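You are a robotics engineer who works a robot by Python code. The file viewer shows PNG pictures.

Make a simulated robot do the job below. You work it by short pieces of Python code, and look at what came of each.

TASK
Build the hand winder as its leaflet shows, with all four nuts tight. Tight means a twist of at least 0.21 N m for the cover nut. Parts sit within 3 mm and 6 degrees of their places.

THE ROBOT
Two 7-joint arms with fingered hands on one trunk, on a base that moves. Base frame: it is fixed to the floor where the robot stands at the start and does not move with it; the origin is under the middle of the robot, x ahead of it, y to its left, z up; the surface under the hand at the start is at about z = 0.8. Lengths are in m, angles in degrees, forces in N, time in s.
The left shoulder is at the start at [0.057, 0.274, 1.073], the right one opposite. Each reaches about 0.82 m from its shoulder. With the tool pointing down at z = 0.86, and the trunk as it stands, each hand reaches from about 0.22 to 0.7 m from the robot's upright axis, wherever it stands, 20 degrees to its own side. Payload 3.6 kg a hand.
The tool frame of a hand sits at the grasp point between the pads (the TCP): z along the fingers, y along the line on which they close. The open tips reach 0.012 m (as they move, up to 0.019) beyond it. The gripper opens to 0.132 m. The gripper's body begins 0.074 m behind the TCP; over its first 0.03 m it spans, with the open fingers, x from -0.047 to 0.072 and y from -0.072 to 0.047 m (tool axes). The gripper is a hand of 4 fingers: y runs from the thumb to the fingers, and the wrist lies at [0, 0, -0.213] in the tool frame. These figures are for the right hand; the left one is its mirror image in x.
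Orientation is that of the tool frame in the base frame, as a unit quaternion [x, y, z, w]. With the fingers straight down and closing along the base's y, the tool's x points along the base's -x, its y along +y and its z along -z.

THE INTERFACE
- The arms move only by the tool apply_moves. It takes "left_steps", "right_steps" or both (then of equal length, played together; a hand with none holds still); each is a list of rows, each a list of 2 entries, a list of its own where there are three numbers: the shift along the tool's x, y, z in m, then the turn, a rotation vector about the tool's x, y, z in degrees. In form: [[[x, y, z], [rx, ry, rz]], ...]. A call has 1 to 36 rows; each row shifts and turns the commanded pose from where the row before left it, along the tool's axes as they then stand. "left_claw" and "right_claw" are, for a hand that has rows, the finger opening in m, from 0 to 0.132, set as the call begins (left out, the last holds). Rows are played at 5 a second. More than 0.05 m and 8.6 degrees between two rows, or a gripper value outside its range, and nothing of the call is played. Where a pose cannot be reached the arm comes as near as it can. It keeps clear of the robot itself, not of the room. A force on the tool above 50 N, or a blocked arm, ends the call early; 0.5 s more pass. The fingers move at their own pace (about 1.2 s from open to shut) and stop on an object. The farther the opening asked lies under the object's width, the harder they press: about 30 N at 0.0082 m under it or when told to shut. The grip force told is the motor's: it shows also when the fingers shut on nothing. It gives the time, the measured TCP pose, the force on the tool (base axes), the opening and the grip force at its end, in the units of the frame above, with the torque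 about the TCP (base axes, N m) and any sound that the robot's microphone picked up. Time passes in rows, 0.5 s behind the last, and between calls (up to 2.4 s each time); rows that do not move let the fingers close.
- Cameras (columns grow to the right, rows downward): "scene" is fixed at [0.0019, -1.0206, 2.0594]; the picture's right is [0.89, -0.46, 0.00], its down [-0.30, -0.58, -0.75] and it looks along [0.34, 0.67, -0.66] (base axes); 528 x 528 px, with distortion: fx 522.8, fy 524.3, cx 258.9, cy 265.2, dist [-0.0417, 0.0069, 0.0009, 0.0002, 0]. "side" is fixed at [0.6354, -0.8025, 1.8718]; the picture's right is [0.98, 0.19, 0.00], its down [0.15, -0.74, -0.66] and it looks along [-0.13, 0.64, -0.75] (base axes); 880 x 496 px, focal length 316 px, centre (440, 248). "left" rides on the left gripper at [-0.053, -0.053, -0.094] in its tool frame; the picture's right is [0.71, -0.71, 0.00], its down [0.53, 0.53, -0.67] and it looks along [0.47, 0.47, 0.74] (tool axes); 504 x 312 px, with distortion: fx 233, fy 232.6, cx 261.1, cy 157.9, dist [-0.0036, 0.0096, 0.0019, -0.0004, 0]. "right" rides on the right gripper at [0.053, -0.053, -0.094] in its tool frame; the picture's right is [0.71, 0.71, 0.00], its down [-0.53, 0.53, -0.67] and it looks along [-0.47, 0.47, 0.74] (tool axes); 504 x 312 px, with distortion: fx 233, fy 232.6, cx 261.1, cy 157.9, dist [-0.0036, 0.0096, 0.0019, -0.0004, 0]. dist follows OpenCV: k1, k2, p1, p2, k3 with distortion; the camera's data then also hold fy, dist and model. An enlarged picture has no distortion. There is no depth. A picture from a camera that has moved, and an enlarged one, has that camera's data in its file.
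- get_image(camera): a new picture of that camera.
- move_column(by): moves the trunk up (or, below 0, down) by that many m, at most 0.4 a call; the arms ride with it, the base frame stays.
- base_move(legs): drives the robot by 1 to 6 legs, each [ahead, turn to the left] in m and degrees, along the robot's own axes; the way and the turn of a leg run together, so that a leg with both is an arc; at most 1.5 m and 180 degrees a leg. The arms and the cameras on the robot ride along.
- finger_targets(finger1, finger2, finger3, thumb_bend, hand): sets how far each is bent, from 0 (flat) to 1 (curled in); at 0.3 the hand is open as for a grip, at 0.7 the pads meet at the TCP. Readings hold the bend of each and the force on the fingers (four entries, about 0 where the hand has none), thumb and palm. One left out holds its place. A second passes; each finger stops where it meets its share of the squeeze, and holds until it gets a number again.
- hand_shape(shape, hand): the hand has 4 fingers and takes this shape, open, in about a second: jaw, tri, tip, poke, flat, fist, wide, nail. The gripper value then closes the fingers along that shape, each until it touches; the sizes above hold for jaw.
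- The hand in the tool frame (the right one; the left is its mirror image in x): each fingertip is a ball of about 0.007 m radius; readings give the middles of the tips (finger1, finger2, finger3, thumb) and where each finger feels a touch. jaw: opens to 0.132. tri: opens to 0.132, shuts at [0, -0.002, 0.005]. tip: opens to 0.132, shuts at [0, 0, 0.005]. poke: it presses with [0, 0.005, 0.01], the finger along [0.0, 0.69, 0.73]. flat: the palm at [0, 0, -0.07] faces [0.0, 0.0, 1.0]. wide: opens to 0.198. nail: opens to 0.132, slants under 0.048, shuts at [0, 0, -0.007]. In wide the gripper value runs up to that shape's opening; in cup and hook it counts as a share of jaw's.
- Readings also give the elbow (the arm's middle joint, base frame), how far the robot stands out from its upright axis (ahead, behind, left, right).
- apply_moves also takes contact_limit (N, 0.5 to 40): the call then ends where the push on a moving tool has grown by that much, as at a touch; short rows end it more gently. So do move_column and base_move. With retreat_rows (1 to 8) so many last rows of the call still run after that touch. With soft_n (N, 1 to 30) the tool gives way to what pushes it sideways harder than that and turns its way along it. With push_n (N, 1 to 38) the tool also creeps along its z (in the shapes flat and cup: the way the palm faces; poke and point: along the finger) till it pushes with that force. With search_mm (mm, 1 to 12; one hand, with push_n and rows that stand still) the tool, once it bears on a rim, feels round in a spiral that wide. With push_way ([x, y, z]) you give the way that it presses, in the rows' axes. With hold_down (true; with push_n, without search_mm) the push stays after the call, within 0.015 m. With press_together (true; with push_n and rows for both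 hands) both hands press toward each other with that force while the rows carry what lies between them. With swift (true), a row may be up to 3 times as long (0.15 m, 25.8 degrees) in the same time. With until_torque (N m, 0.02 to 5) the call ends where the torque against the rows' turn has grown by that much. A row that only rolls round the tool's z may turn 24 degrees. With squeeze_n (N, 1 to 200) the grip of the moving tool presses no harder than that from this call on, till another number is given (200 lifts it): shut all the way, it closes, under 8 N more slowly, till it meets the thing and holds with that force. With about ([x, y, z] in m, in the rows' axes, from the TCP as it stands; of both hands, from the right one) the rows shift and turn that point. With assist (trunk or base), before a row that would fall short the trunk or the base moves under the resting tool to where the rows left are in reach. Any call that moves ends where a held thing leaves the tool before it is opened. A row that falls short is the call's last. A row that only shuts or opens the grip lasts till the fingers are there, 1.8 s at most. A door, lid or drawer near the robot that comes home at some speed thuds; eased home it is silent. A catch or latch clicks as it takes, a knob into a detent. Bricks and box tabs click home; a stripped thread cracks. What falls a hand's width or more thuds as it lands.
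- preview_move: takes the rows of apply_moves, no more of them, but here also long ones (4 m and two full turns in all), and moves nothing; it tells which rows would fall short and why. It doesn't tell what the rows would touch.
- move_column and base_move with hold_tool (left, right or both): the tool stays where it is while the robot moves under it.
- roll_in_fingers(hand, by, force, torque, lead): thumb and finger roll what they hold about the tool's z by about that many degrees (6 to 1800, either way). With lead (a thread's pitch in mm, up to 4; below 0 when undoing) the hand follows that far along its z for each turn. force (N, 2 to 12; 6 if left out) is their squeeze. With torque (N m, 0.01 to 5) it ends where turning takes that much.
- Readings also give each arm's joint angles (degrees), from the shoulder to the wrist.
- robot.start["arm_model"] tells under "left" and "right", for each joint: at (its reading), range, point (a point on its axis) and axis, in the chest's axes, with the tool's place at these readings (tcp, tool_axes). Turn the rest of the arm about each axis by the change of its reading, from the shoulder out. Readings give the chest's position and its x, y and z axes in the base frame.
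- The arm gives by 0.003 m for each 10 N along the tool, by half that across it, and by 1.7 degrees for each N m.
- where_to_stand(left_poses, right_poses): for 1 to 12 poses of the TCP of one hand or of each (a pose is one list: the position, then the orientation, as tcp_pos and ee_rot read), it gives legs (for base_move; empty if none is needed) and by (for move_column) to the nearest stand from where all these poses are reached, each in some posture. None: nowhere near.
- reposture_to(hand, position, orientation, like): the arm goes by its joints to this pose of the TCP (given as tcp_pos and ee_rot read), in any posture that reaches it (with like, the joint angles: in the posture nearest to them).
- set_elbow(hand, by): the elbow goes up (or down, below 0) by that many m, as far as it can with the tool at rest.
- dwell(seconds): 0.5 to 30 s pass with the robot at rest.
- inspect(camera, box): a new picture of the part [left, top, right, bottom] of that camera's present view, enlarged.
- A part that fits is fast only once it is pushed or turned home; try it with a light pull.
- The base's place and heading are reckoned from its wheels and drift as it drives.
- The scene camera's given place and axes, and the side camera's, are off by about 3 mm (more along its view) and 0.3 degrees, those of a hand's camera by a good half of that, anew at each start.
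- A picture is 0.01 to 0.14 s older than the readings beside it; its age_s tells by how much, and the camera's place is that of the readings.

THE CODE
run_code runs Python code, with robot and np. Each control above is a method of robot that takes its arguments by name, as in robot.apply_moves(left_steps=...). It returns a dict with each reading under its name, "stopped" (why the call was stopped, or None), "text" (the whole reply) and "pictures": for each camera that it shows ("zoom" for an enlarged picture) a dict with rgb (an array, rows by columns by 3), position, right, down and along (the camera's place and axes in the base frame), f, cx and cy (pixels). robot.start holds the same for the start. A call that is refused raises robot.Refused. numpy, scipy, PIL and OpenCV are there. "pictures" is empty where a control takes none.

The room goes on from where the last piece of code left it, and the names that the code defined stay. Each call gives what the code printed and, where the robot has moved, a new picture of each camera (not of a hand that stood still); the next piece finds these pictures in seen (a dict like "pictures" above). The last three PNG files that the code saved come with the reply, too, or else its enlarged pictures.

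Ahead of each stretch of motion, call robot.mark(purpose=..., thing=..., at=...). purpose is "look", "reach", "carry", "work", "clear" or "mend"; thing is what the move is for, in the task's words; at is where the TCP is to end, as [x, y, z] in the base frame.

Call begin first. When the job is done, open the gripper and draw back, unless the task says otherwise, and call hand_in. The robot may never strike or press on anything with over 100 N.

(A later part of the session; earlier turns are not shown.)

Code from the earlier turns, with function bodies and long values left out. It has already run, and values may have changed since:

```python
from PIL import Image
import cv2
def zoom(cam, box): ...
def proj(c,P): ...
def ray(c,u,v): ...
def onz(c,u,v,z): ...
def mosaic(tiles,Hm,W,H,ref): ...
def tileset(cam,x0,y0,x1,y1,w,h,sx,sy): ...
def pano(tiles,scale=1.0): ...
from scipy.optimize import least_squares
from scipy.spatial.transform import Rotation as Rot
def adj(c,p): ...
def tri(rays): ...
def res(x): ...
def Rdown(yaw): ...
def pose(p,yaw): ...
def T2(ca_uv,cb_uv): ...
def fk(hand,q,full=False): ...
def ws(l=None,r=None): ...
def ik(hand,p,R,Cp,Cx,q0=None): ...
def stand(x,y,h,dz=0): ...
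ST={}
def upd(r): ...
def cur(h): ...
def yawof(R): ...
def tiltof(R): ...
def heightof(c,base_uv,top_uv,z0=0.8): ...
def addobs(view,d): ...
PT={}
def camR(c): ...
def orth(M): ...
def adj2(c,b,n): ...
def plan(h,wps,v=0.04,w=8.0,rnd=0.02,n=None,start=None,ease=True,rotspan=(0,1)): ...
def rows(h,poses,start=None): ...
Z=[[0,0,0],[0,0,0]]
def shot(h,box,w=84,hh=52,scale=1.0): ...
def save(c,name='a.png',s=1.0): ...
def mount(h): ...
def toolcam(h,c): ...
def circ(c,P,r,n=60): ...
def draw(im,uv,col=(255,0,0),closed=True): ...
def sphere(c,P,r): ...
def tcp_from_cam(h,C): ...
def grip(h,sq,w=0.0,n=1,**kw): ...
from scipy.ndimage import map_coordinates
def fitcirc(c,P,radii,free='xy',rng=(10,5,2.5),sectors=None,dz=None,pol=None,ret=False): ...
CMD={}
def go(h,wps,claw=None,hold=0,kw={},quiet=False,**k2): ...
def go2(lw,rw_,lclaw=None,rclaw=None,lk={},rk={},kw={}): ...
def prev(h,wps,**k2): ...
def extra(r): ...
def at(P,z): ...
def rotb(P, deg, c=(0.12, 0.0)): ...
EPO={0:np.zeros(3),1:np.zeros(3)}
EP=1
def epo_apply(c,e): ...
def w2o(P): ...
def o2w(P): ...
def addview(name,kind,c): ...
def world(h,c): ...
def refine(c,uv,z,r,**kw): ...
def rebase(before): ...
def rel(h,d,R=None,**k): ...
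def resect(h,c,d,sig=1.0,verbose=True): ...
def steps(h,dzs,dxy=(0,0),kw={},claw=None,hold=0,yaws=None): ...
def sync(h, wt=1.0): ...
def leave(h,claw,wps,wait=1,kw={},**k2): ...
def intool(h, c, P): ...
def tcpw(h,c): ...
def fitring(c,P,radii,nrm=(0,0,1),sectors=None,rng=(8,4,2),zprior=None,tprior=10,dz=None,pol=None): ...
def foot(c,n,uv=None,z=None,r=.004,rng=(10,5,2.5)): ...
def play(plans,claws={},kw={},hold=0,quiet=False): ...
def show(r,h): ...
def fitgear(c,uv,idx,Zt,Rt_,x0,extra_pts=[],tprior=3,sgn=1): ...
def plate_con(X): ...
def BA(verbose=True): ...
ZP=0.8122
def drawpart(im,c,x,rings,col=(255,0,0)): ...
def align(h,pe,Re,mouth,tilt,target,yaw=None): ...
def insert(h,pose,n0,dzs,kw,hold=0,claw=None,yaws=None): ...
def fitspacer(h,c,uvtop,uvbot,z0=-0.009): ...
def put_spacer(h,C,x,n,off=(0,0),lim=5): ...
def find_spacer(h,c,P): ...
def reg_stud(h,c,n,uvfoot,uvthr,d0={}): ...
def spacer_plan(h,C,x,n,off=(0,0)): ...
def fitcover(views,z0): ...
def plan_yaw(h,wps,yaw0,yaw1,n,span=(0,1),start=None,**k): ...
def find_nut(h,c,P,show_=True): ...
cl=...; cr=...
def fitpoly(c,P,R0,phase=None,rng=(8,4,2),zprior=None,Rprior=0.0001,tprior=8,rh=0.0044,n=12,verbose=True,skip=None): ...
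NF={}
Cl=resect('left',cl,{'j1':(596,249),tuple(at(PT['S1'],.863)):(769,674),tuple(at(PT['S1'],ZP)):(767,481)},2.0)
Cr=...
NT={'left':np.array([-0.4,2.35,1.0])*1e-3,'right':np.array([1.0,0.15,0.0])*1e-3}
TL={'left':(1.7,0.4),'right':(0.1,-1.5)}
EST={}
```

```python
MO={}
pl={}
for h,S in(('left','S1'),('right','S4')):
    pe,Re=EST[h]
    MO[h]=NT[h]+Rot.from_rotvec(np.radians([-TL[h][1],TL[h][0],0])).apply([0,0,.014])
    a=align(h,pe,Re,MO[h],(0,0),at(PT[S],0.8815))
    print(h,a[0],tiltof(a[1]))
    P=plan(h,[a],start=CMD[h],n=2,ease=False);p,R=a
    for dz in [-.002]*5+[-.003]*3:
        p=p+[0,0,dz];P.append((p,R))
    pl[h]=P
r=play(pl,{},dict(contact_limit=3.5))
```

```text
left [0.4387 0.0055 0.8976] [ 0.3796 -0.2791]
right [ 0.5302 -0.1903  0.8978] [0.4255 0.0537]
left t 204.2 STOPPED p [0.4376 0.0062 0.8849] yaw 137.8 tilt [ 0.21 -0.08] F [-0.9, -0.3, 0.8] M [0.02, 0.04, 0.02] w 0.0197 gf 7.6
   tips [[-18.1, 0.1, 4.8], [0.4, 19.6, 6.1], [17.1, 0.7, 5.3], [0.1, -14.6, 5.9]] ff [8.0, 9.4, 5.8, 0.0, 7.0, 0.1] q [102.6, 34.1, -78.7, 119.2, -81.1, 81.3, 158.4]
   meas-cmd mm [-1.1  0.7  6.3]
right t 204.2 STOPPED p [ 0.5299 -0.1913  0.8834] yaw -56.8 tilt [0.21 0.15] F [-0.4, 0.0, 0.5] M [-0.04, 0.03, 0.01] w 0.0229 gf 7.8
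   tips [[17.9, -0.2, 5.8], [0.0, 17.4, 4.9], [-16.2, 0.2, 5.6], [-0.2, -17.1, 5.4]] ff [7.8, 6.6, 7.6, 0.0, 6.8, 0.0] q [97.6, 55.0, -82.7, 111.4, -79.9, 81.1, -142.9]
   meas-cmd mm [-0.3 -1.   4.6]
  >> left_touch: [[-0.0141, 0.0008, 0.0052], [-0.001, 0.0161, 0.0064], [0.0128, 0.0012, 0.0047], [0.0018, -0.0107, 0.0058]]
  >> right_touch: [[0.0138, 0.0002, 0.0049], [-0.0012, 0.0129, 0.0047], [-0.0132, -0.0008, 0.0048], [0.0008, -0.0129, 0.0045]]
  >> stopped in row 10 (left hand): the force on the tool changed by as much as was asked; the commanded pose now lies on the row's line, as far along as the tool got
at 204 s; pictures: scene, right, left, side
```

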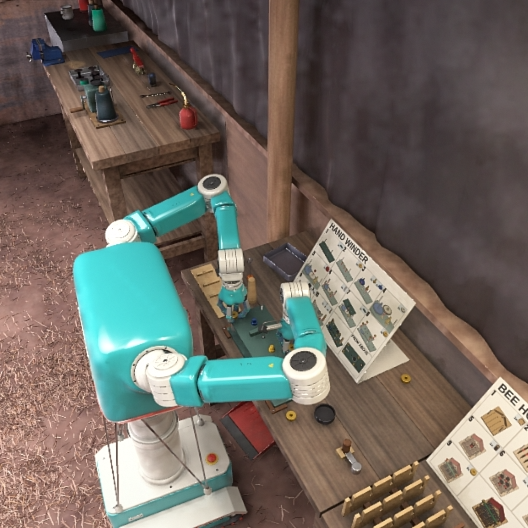

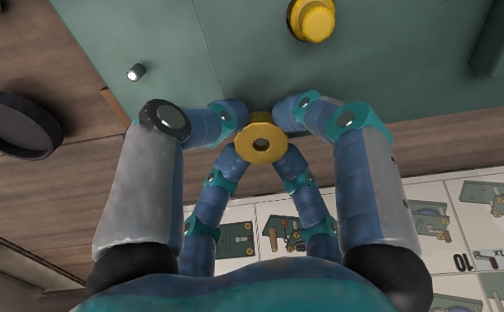

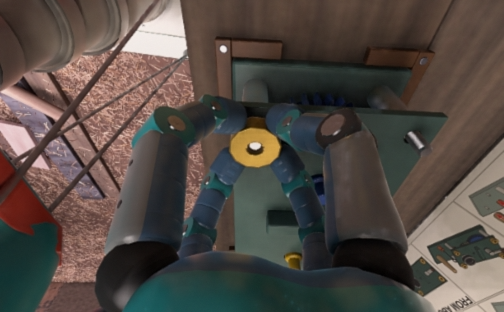

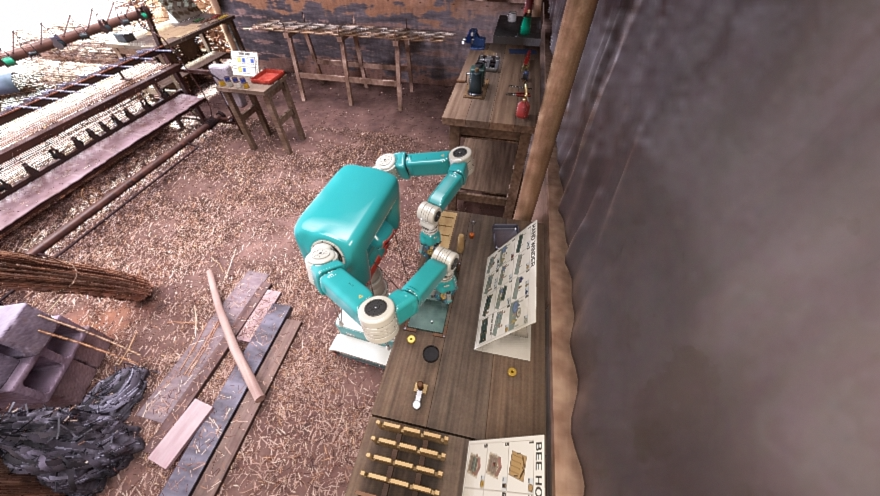

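```python
cl=shot('left',[190,70,330,190]);cr=shot('right',[190,70,330,190])
save(cl,'cl.png');save(cr,'cr.png')
for h,c in(('left',cl),('right',cr)):
    tc=toolcam(h,c);x,o=fitpoly(tc,NT[h],0.01325 if h=='left' else .0142,zprior=1e-5,Rprior=0.002)
```

```text
poly [0.06 2.29 1.  ] tilt [0.7 0.6] ph 9.2 R 13.32 inl 0.98
poly [0.36 0.46 0.  ] tilt [ 0.4 -1.2] ph -2.4 R 14.12 inl 0.95
at 204 s; pictures: cl.png, cr.png
```

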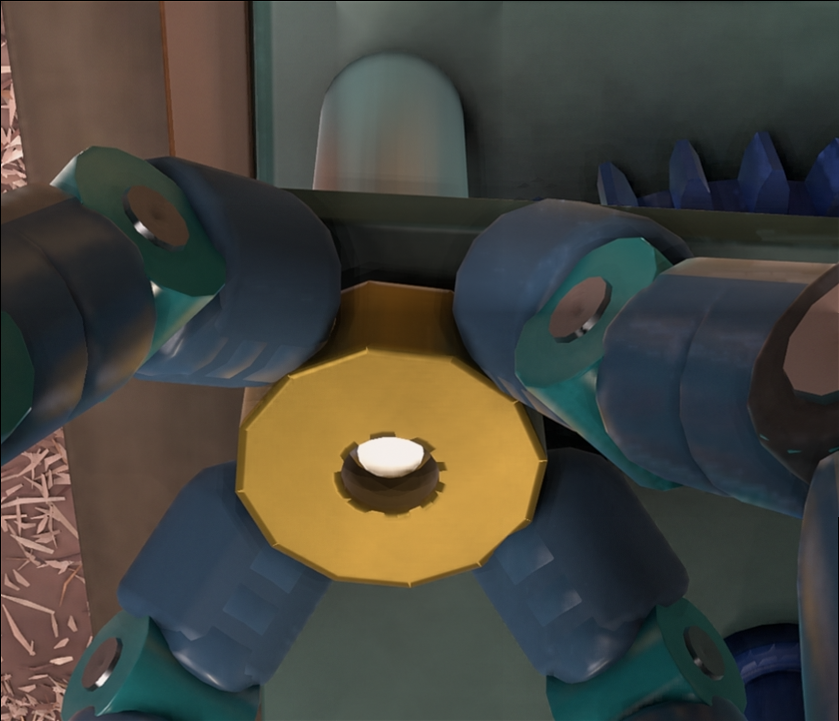

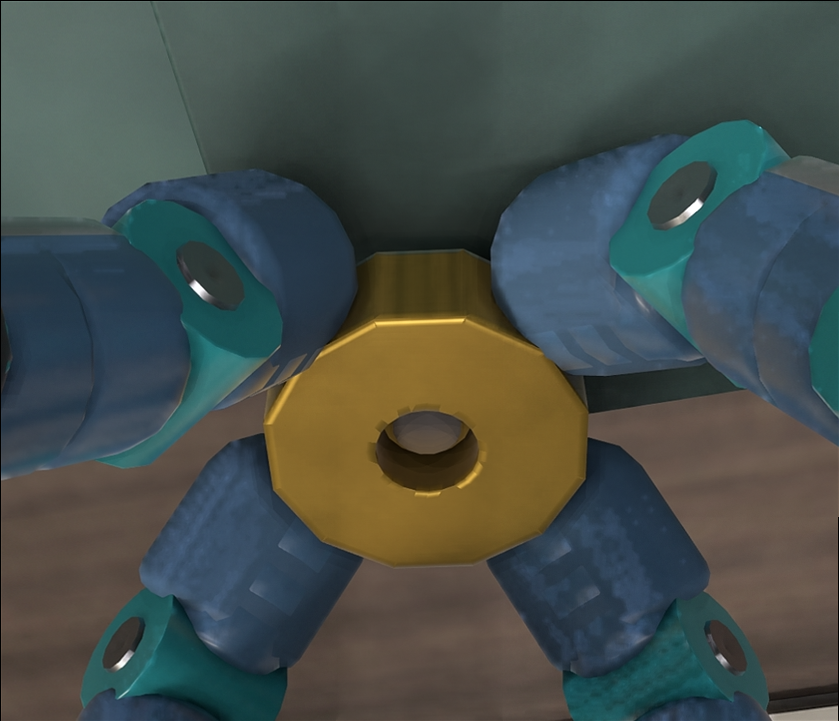

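```python
def rollrows(total,step=24,dz=0.0):
    n=int(np.ceil(abs(total)/step));return [[[0,0,dz/n],[0,0,total/n]] for _ in range(n)]
r=robot.preview_move(left_steps=rollrows(312,8.5)[:36]);print(r['text'][:1200])
r=robot.preview_move(right_steps=rollrows(300,8.5)[:36]);print(r['text'][:1200])
r=robot.preview_move(left_steps=rollrows(300),right_steps=rollrows(300));print(r['text'][:1200])
print(ST['left_joint angles'],ST['right_joint angles'])
```

```text
every row is in reach
left fingertips at the last pose, as now bent (base frame): [[0.42, 0.001, 0.879], [0.443, -0.014, 0.878], [0.454, 0.01, 0.879], [0.434, 0.02, 0.878]]
every row is in reach
right fingertips at the last pose, as now bent (base frame): [[0.512, -0.191, 0.879], [0.528, -0.172, 0.879], [0.546, -0.189, 0.879], [0.53, -0.207, 0.879]]
every row is in reach
left fingertips at the last pose, as now bent (base frame): [[0.421, 0.0, 0.879], [0.444, -0.013, 0.878], [0.454, 0.011, 0.879], [0.433, 0.02, 0.878]]
right fingertips at the last pose, as now bent (base frame): [[0.512, -0.191, 0.879], [0.528, -0.172, 0.879], [0.546, -0.189, 0.879], [0.53, -0.207, 0.879]]
[102.6, 34.1, -78.7, 119.2, -81.1, 81.3, 158.4] [97.6, 55.0, -82.7, 111.4, -79.9, 81.1, -142.9]
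at 204 s; pictures: scene, side
```

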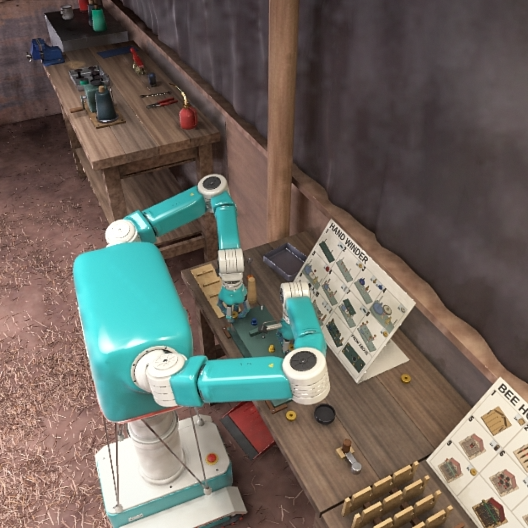

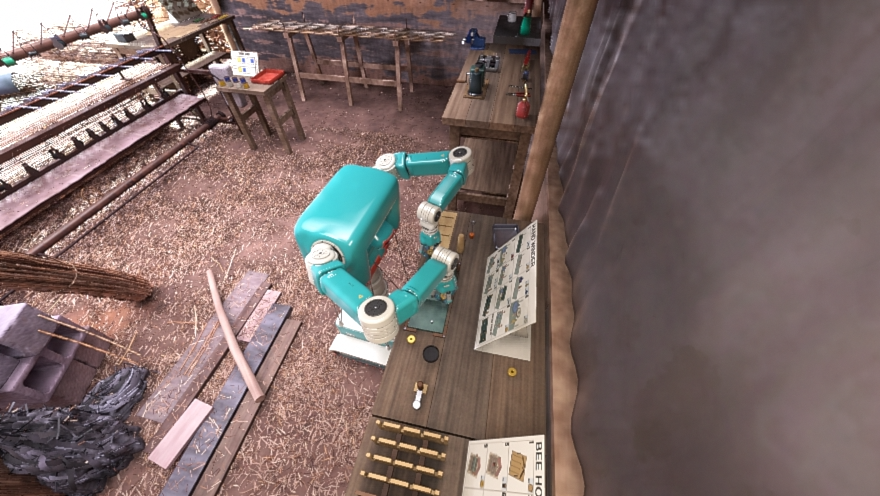

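```python
robot.mark(purpose='work',thing='nut on the first stud',at=[0.4356,0.0051,0.883])
r=upd(robot.apply_moves(left_steps=rollrows(312),about=[0.0001,0.0023,0],push_n=3,until_torque=0.15));show(r,'left');extra(r)
```

```text
left t 207.8  p [0.435  0.0065 0.8836] yaw -174.2 tilt [ 0.01 -0.23] F [-2.7, 0.6, 3.5] M [0.03, 0.05, -0.02] w 0.0203 gf 8.0
   tips [[-18.1, 0.1, 4.8], [0.4, 20.2, 5.0], [17.1, 0.7, 5.3], [0.5, -16.4, 6.1]] ff [8.5, 9.3, 5.7, 0.1, 7.4, 0.1] q [91.6, 30.8, -67.9, 119.2, -86.9, 93.4, -152.2]
  >> left_touch: [[-0.0151, 0.0001, 0.0048], [-0.0009, 0.0169, 0.0057], [0.0129, 0.0013, 0.006], [0.001, -0.0106, 0.0064]]
  >> right_touch: [[0.0138, 0.0012, 0.0049], [-0.0015, 0.0128, 0.0048], [-0.0133, -0.0014, 0.0055], [0.0004, -0.0135, 0.0051]]
at 208 s; pictures: scene, left, side
```

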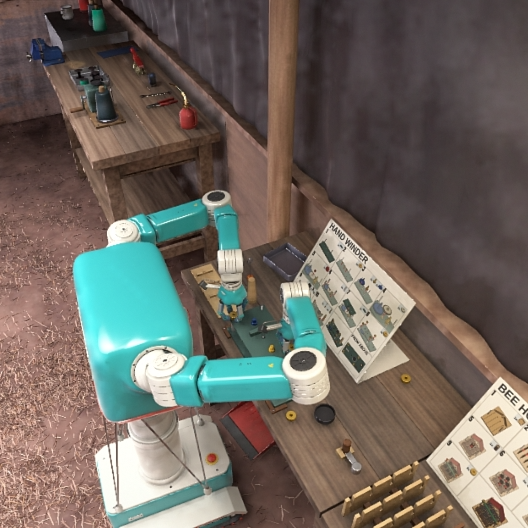

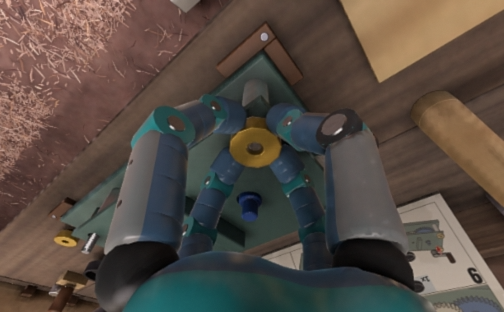

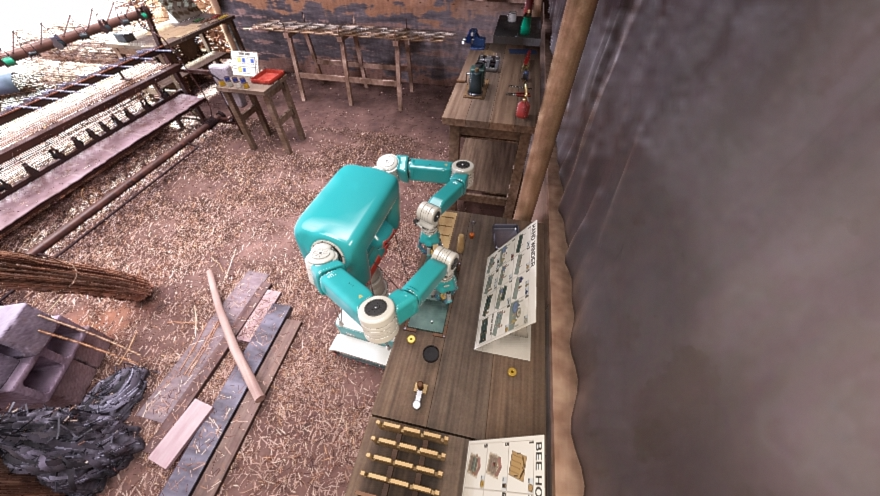

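```python
cl2=shot('left',[190,70,330,190])
robot.mark(purpose='work',thing='nut on the fourth stud',at=[0.5301,-0.1889,0.882])
r=upd(robot.apply_moves(right_steps=rollrows(300),about=[0.0007,0.0003,0],push_n=3,until_torque=0.15));show(r,'right');show(r,'left');extra(r)
cr2=shot('right',[190,70,330,190])
Image.fromarray(np.vstack([np.hstack([cl['rgb'][260:620,200:620],cl2['rgb'][260:620,200:620]]),np.hstack([cr['rgb'][230:590,220:640],cr2['rgb'][230:590,220:640]])])).resize((1260,1080)).save('a.png')
```

```text
right t 211.3  p [ 0.5304 -0.1896  0.8816] yaw 2.9 tilt [ 0.35 -0.11] F [3.2, 1.4, 1.7] M [0.02, 0.03, 0.05] w 0.0233 gf 7.9
   tips [[17.9, -0.2, 5.8], [0.3, 17.4, 4.9], [-16.2, 0.2, 5.6], [-0.2, -17.1, 5.4]] ff [7.3, 7.6, 8.4, 0.0, 6.2, 0.0] q [107.1, 54.9, -95.0, 111.5, -75.2, 72.5, 155.8]
left t 211.3  p [0.4351 0.0065 0.8836] yaw -174.0 tilt [ 0.13 -0.22] F [-1.7, 0.9, 2.0] M [-0.01, 0.0, -0.02] w 0.0203 gf 7.8
   tips [[-18.1, 0.1, 4.8], [0.4, 20.2, 5.0], [17.1, 0.7, 5.3], [0.6, -15.0, 5.8]] ff [8.2, 8.9, 5.6, 0.0, 7.2, 0.1] q [91.6, 30.7, -67.9, 119.2, -86.9, 93.4, -151.9]
  >> left_touch: [[-0.0138, 0.0002, 0.0052], [-0.001, 0.0161, 0.0053], [0.0136, 0.0009, 0.0052], [0.0013, -0.0112, 0.0056]]
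  >> right_touch: [[0.0146, 0.001, 0.005], [-0.0014, 0.0134, 0.005], [-0.0125, -0.0009, 0.0046], [0.0013, -0.0133, 0.0049]]
at 211 s; pictures: scene, right, side, a.png
```

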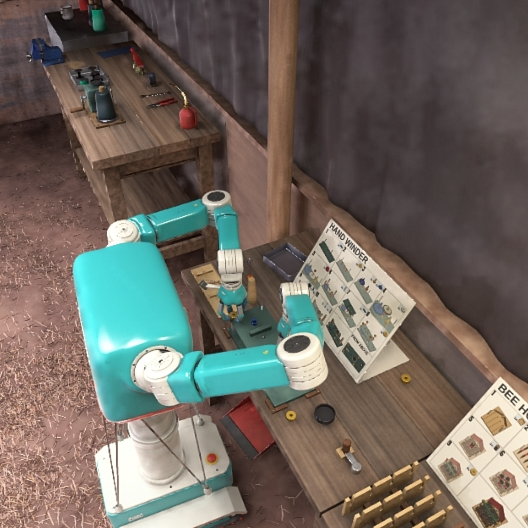

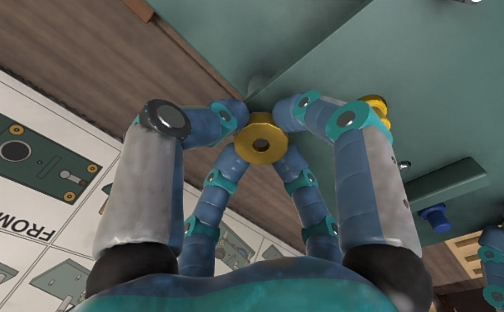

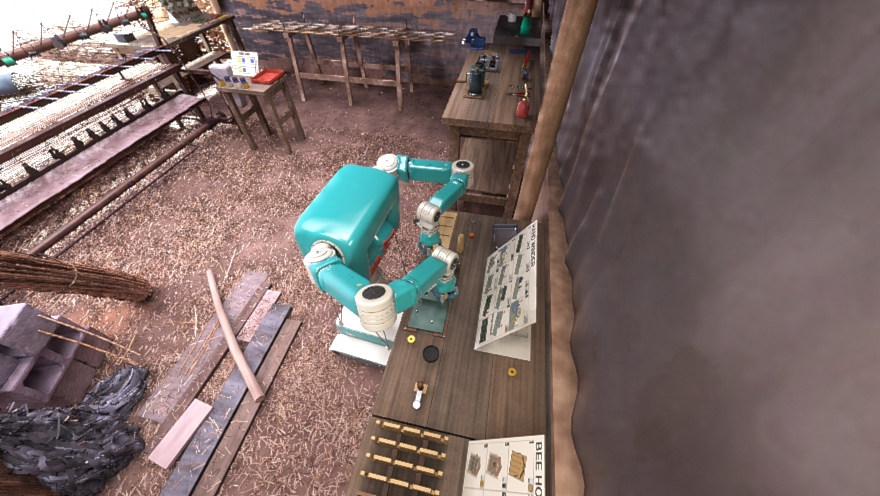

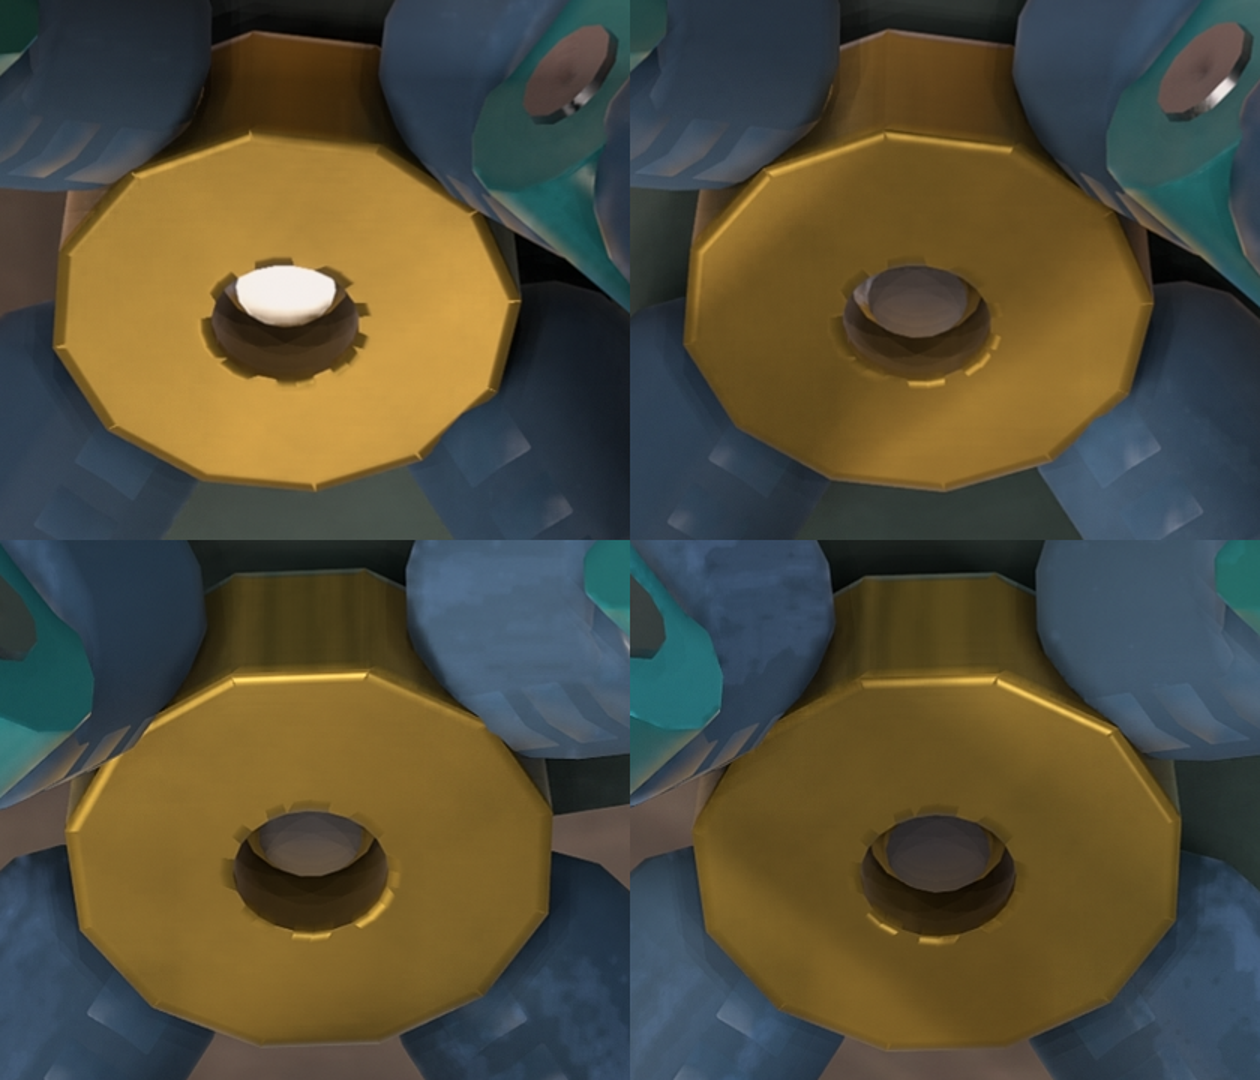

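```python
def back(hs,total=312,shift={},claw=0.038):
    a={}
    for h in hs:
        T=total[h] if isinstance(total,dict) else total
        n=int(np.ceil((max(total.values()) if isinstance(total,dict) else total)-8)/24+0.999)
        d=cur(h)[1].inv().apply(shift.get(h,np.zeros(3)))
        a[h+'_steps']=[Z,[d.tolist(),[0,0,-8.0]]]+[[[0,0,0],[0,0,-(T-8)/n]] for _ in range(n)];a[h+'_claw']=claw
    r=upd(robot.apply_moves(**a))
    for h in hs: show(r,h)
    if r['stopped']: print(r['stopped'])
    return r
def fwd(hs,total=312,sq=6,tq=0.15,step=24,**kw):
    a={}
    for h in hs: a[h+'_steps']=[Z]+rollrows(total,step);a[h+'_claw']=0.0
    r=upd(robot.apply_moves(**a,squeeze_n=sq,until_torque=tq,**kw))
    for h in hs: show(r,h)
    if r['stopped']: print(r['stopped'])
    return r
robot.mark(purpose='work',thing='two cover nuts',at=[0.4356,0.0051,0.881])
sh={'left':cur('left')[1].apply([0,.0021,0])+[-.0005,.0002,0],'right':cur('right')[1].apply([.0005,.0003,0])+[.0007,.0003,0]}
r=back(['left','right'],310,sh)
cl=shot('left',[190,70,330,190]);cr=shot('right',[190,70,330,190])
Image.fromarray(np.hstack([cl['rgb'],cr['rgb']])).save('a.png')
for h,c in(('left',cl),('right',cr)):
    tc=toolcam(h,c);x,o=fitpoly(tc,[0,0,.001],0.01325 if h=='left' else .0142,Rprior=0.0001,rng=(14,8,4,2))
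```

```text
left t 216.2  p [0.4368 0.0042 0.8839] yaw 135.6 tilt [ 0.27 -0.24] F [0.6, -0.5, -1.1] M [-0.02, 0.01, 0.02] w 0.0368 gf 0.1
   tips [[-25.4, 0.5, 4.9], [0.2, 26.0, 5.3], [26.6, -0.1, 4.2], [0.2, -26.1, 5.5]] ff [0.0, 0.1, 0.1, 0.0, 0.0, 0.0] q [99.6, 33.1, -75.8, 119.2, -82.8, 84.4, 157.1]
right t 216.2  p [ 0.5312 -0.1899  0.8814] yaw -46.7 tilt [0.2  0.17] F [0.4, -0.2, -0.7] M [0.0, -0.05, 0.02] w 0.0385 gf 0.0
   tips [[25.7, 0.0, 5.4], [-0.3, 25.6, 5.1], [-26.0, 0.8, 5.7], [0.2, -26.1, 4.5]] ff [0.1, 0.0, 0.0, 0.0, 0.1, 0.1] q [92.7, 54.0, -76.7, 111.4, -82.6, 85.1, -152.3]
poly [0.17 0.1  0.52] tilt [0.7 0.1] ph 18.3 R 13.25 inl 0.92
poly [-0.72 -0.32 -0.82] tilt [ 0.2 -1. ] ph 8.6 R 14.20 inl 0.95
at 216 s; pictures: scene, right, left, side, a.png
```

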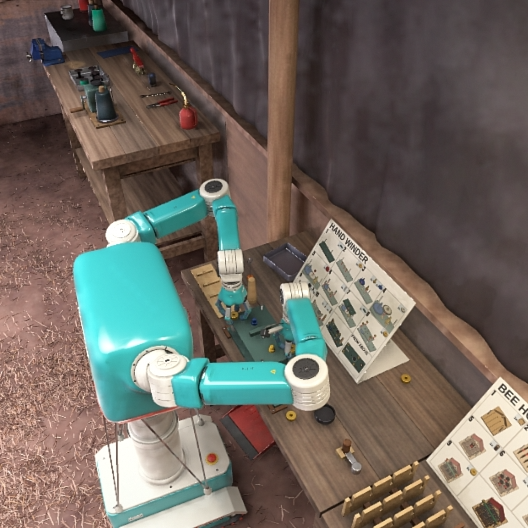

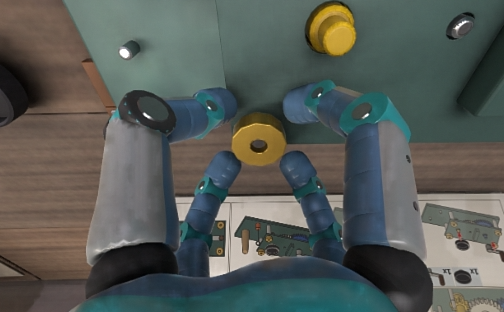

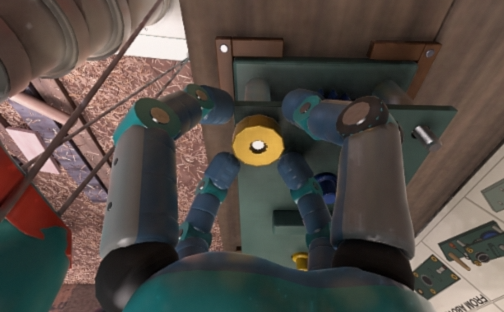

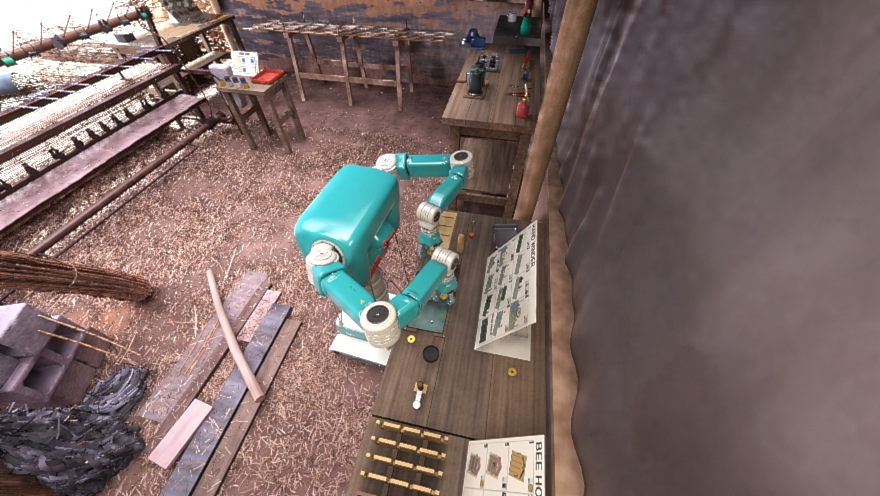

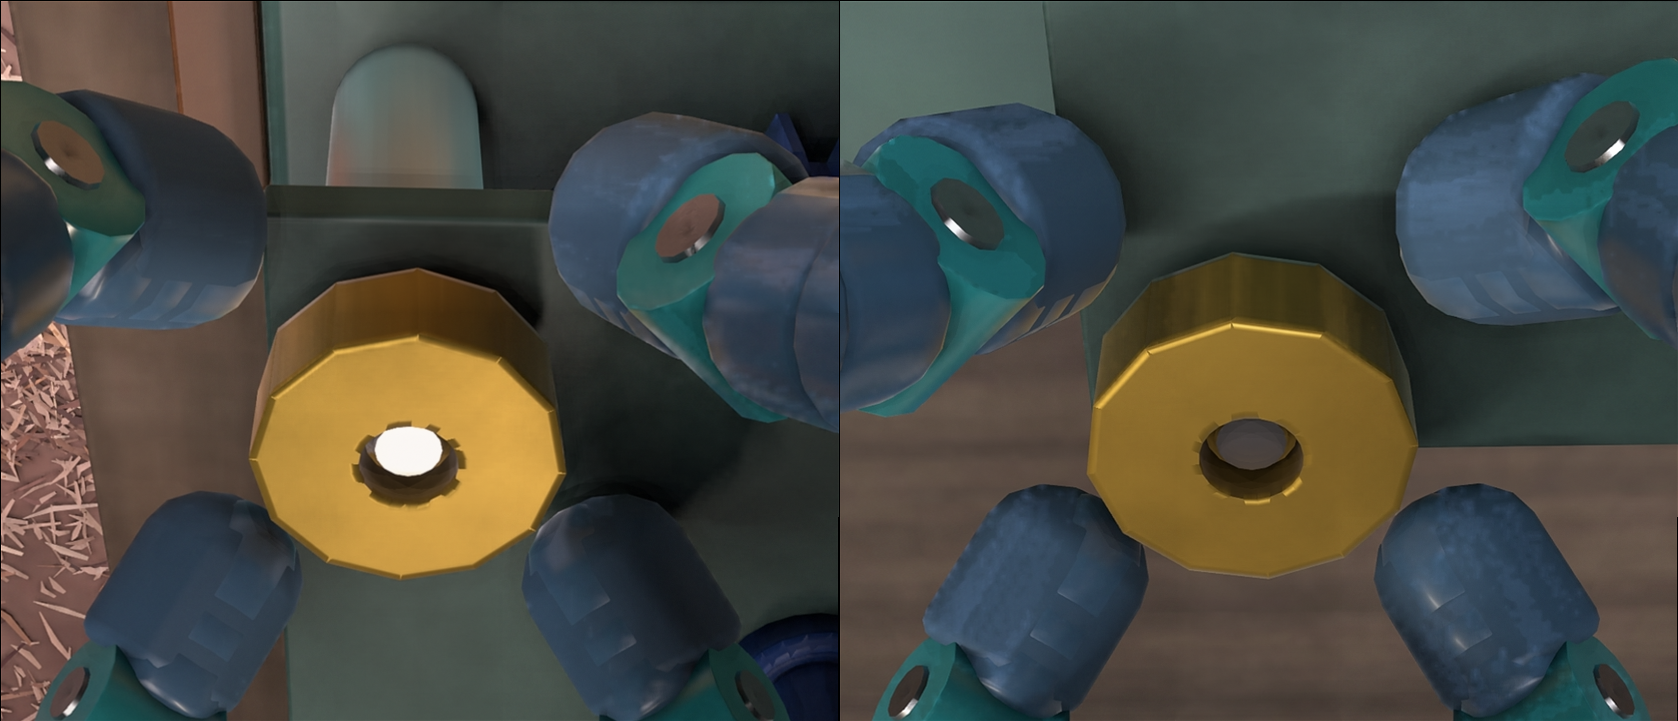

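```python
H2=['left','right']
r=fwd(H2,312,6,0.15)
if not r['stopped']:
    r=back(H2,312,{'left':np.array([0,0,-.0012]),'right':np.array([0,0,-.0005])})
    r=fwd(H2,312,6,0.15)
cl=shot('left',[190,70,330,190]);cr=shot('right',[190,70,330,190])
Image.fromarray(np.hstack([cl['rgb'],cr['rgb']])).save('a.png')
```

```text
left t 220.3  p [0.436  0.0046 0.8807] yaw -176.3 tilt [ 0.12 -0.11] F [1.6, -0.3, 0.4] M [0.0, -0.01, 0.05] w 0.0221 gf 6.1
   tips [[-18.1, -0.2, 5.3], [0.2, 18.9, 6.0], [18.4, -0.1, 5.3], [0.6, -17.2, 4.9]] ff [4.8, 6.3, 4.9, 0.1, 6.3, 0.1] q [91.2, 30.2, -68.0, 118.9, -87.3, 93.6, -154.2]
right t 220.3  p [ 0.53   -0.1899  0.8808] yaw 1.1 tilt [0. 0.] F [-2.9, -0.1, -0.6] M [-0.02, 0.05, 0.04] w 0.0216 gf 6.0
   tips [[17.2, 0.4, 5.6], [-0.2, 17.5, 4.7], [-17.4, -0.2, 5.0], [-0.1, -17.6, 5.1]] ff [5.9, 5.4, 4.9, 0.0, 5.9, 0.1] q [106.5, 54.7, -94.9, 111.3, -75.3, 72.5, 157.5]
left t 224.7  p [0.4371 0.004  0.8817] yaw 136.0 tilt [ 0.47 -0.07] F [0.1, -0.8, 0.3] M [0.01, -0.02, 0.0] w 0.0389 gf 0.0
   tips [[-24.3, 0.2, 5.0], [-0.5, 25.8, 4.5], [25.9, 0.1, 5.2], [0.5, -26.4, 4.1]] ff [0.0, 0.0, 0.0, 0.0, 0.0, 0.0] q [99.2, 32.8, -74.6, 119.1, -82.8, 85.9, 157.5]
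right t 224.7  p [ 0.5304 -0.1895  0.8813] yaw -46.9 tilt [ 0.53 -0.23] F [-0.2, -0.8, 0.3] M [0.0, 0.03, 0.0] w 0.0363 gf 0.0
   tips [[25.5, -0.1, 6.0], [-0.4, 26.0, 6.2], [-25.0, -0.4, 5.1], [-0.4, -26.4, 5.9]] ff [0.0, 0.1, 0.0, 0.0, 0.1, 0.1] q [93.9, 54.4, -77.0, 111.7, -82.1, 85.2, -151.8]
left t 229.4  p [0.4368 0.0035 0.8815] yaw -176.0 tilt [-0.11 -0.12] F [0.6, -0.4, 0.7] M [0.0, -0.01, 0.02] w 0.0242 gf 5.9
   tips [[-18.0, -0.5, 5.2], [-0.1, 18.2, 5.8], [17.6, 0.1, 5.6], [-0.2, -18.0, 4.8]] ff [4.6, 5.0, 4.9, 0.1, 3.9, 0.0] q [91.6, 30.0, -66.4, 118.8, -86.5, 95.1, -153.7]
right t 229.4  p [ 0.53   -0.1898  0.8804] yaw 1.1 tilt [0.11 0.  ] F [-2.3, -2.4, -0.6] M [-0.01, 0.03, 0.02] w 0.0199 gf 5.6
   tips [[18.0, -0.2, 6.0], [0.5, 17.8, 6.5], [-18.0, 0.5, 5.0], [-0.1, -18.2, 5.8]] ff [6.4, 5.0, 5.0, 0.1, 7.4, 0.0] q [109.3, 55.2, -96.4, 111.6, -73.4, 71.9, 156.9]
at 229 s; pictures: scene, right, left, side, a.png
```

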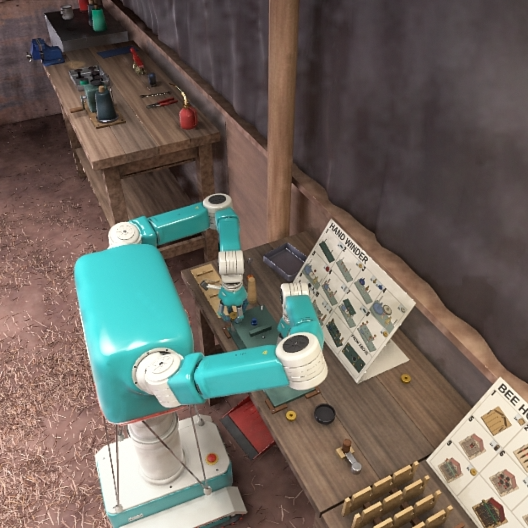

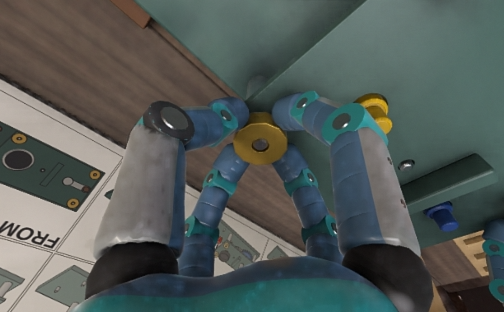

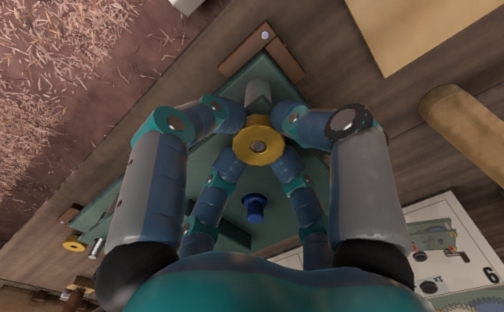

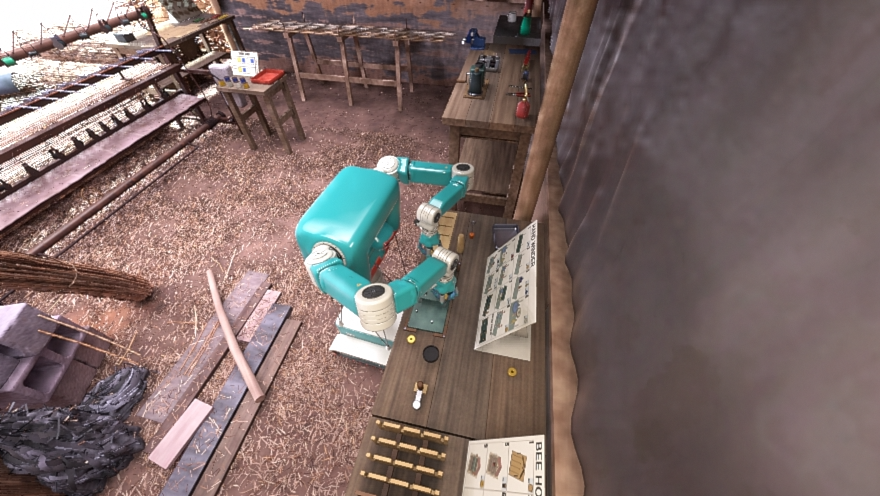

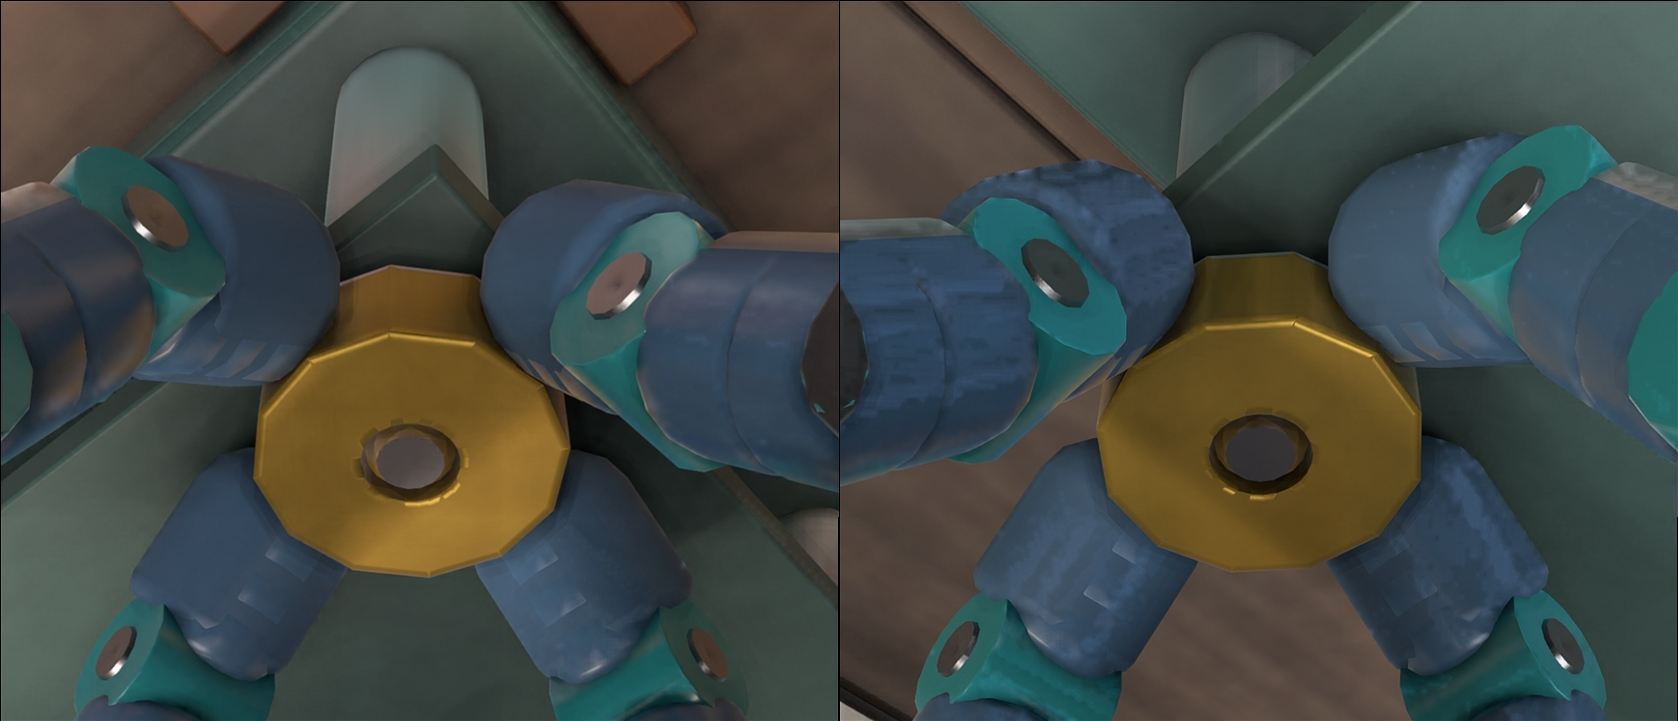

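```python
r=back(H2,312,{'left':np.array([0,0,-.0008]),'right':np.array([.0005,.0003,-.0005])})
r=fwd(H2,312,6,0.15);extra(r)
cl=shot('left',[190,70,330,190]);cr=shot('right',[190,70,330,190])
Image.fromarray(np.hstack([cl['rgb'],cr['rgb']])).save('a.png')
```

```text
left t 234.5  p [0.4343 0.005  0.8806] yaw 135.6 tilt [0.26 0.02] F [0.0, -0.7, 0.0] M [0.02, 0.06, -0.05] w 0.0378 gf 0.1
   tips [[-25.0, -0.2, 4.6], [-0.3, 26.1, 6.4], [25.6, 0.0, 4.7], [-0.3, -26.1, 5.1]] ff [0.0, 0.0, 0.1, 0.1, 0.0, 0.0] q [99.3, 32.8, -74.7, 119.1, -82.5, 85.7, 157.1]
right t 234.5  p [ 0.5313 -0.1899  0.8802] yaw -46.8 tilt [ 0.21 -0.09] F [-0.2, 0.2, -0.3] M [0.0, -0.01, 0.02] w 0.037 gf 0.1
   tips [[25.4, 0.5, 6.1], [0.4, 25.4, 6.2], [-24.2, 0.5, 5.2], [0.3, -24.5, 4.7]] ff [0.0, 0.0, 0.0, 0.0, 0.0, 0.0] q [93.5, 54.3, -76.6, 111.4, -82.1, 85.5, -152.1]
left t 237.7 STOPPED p [0.4366 0.0037 0.88  ] yaw -81.1 tilt [0.4  0.11] F [2.2, -0.8, 0.6] M [-0.02, 0.03, -0.02] w 0.0235 gf 6.6
   tips [[-18.7, 0.3, 5.3], [0.4, 17.0, 4.9], [17.7, 0.0, 5.5], [0.4, -17.7, 5.3]] ff [5.8, 5.2, 4.9, 0.1, 4.5, 0.0] q [93.0, 30.6, -67.7, 119.0, -85.9, 93.7, -58.6]
right t 237.7 STOPPED p [ 0.5307 -0.1887  0.8802] yaw 96.3 tilt [ 0. -0.] F [-3.2, 0.6, 0.0] M [0.03, 0.01, -0.16] w 0.0252 gf 5.4
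   tips [[18.2, 1.0, 4.6], [0.5, 17.1, 5.2], [-16.7, 1.0, 4.9], [0.4, -17.5, 3.4]] ff [5.8, 6.8, 5.5, 0.0, 3.6, 0.0] q [102.6, 55.4, -87.6, 111.5, -77.1, 77.8, 63.4]
stopped in row 11 (left hand): the torque grew by the amount asked; the commanded pose is now the measured one
  >> left_touch: [[-0.0142, -0.0005, 0.0043], [-0.0006, 0.0128, 0.0054], [0.0124, 0.0005, 0.005], [0.0015, -0.0121, 0.0052]]
  >> right_touch: [[0.0141, -0.0018, 0.0051], [0.001, 0.0126, 0.0052], [-0.0114, 0.001, 0.0041], [-0.0009, -0.0126, 0.0044]]
  >> stopped in row 11 (left hand): the torque grew by the amount asked; the commanded pose is now the measured one
at 238 s; pictures: scene, right, left, side, a.png
```

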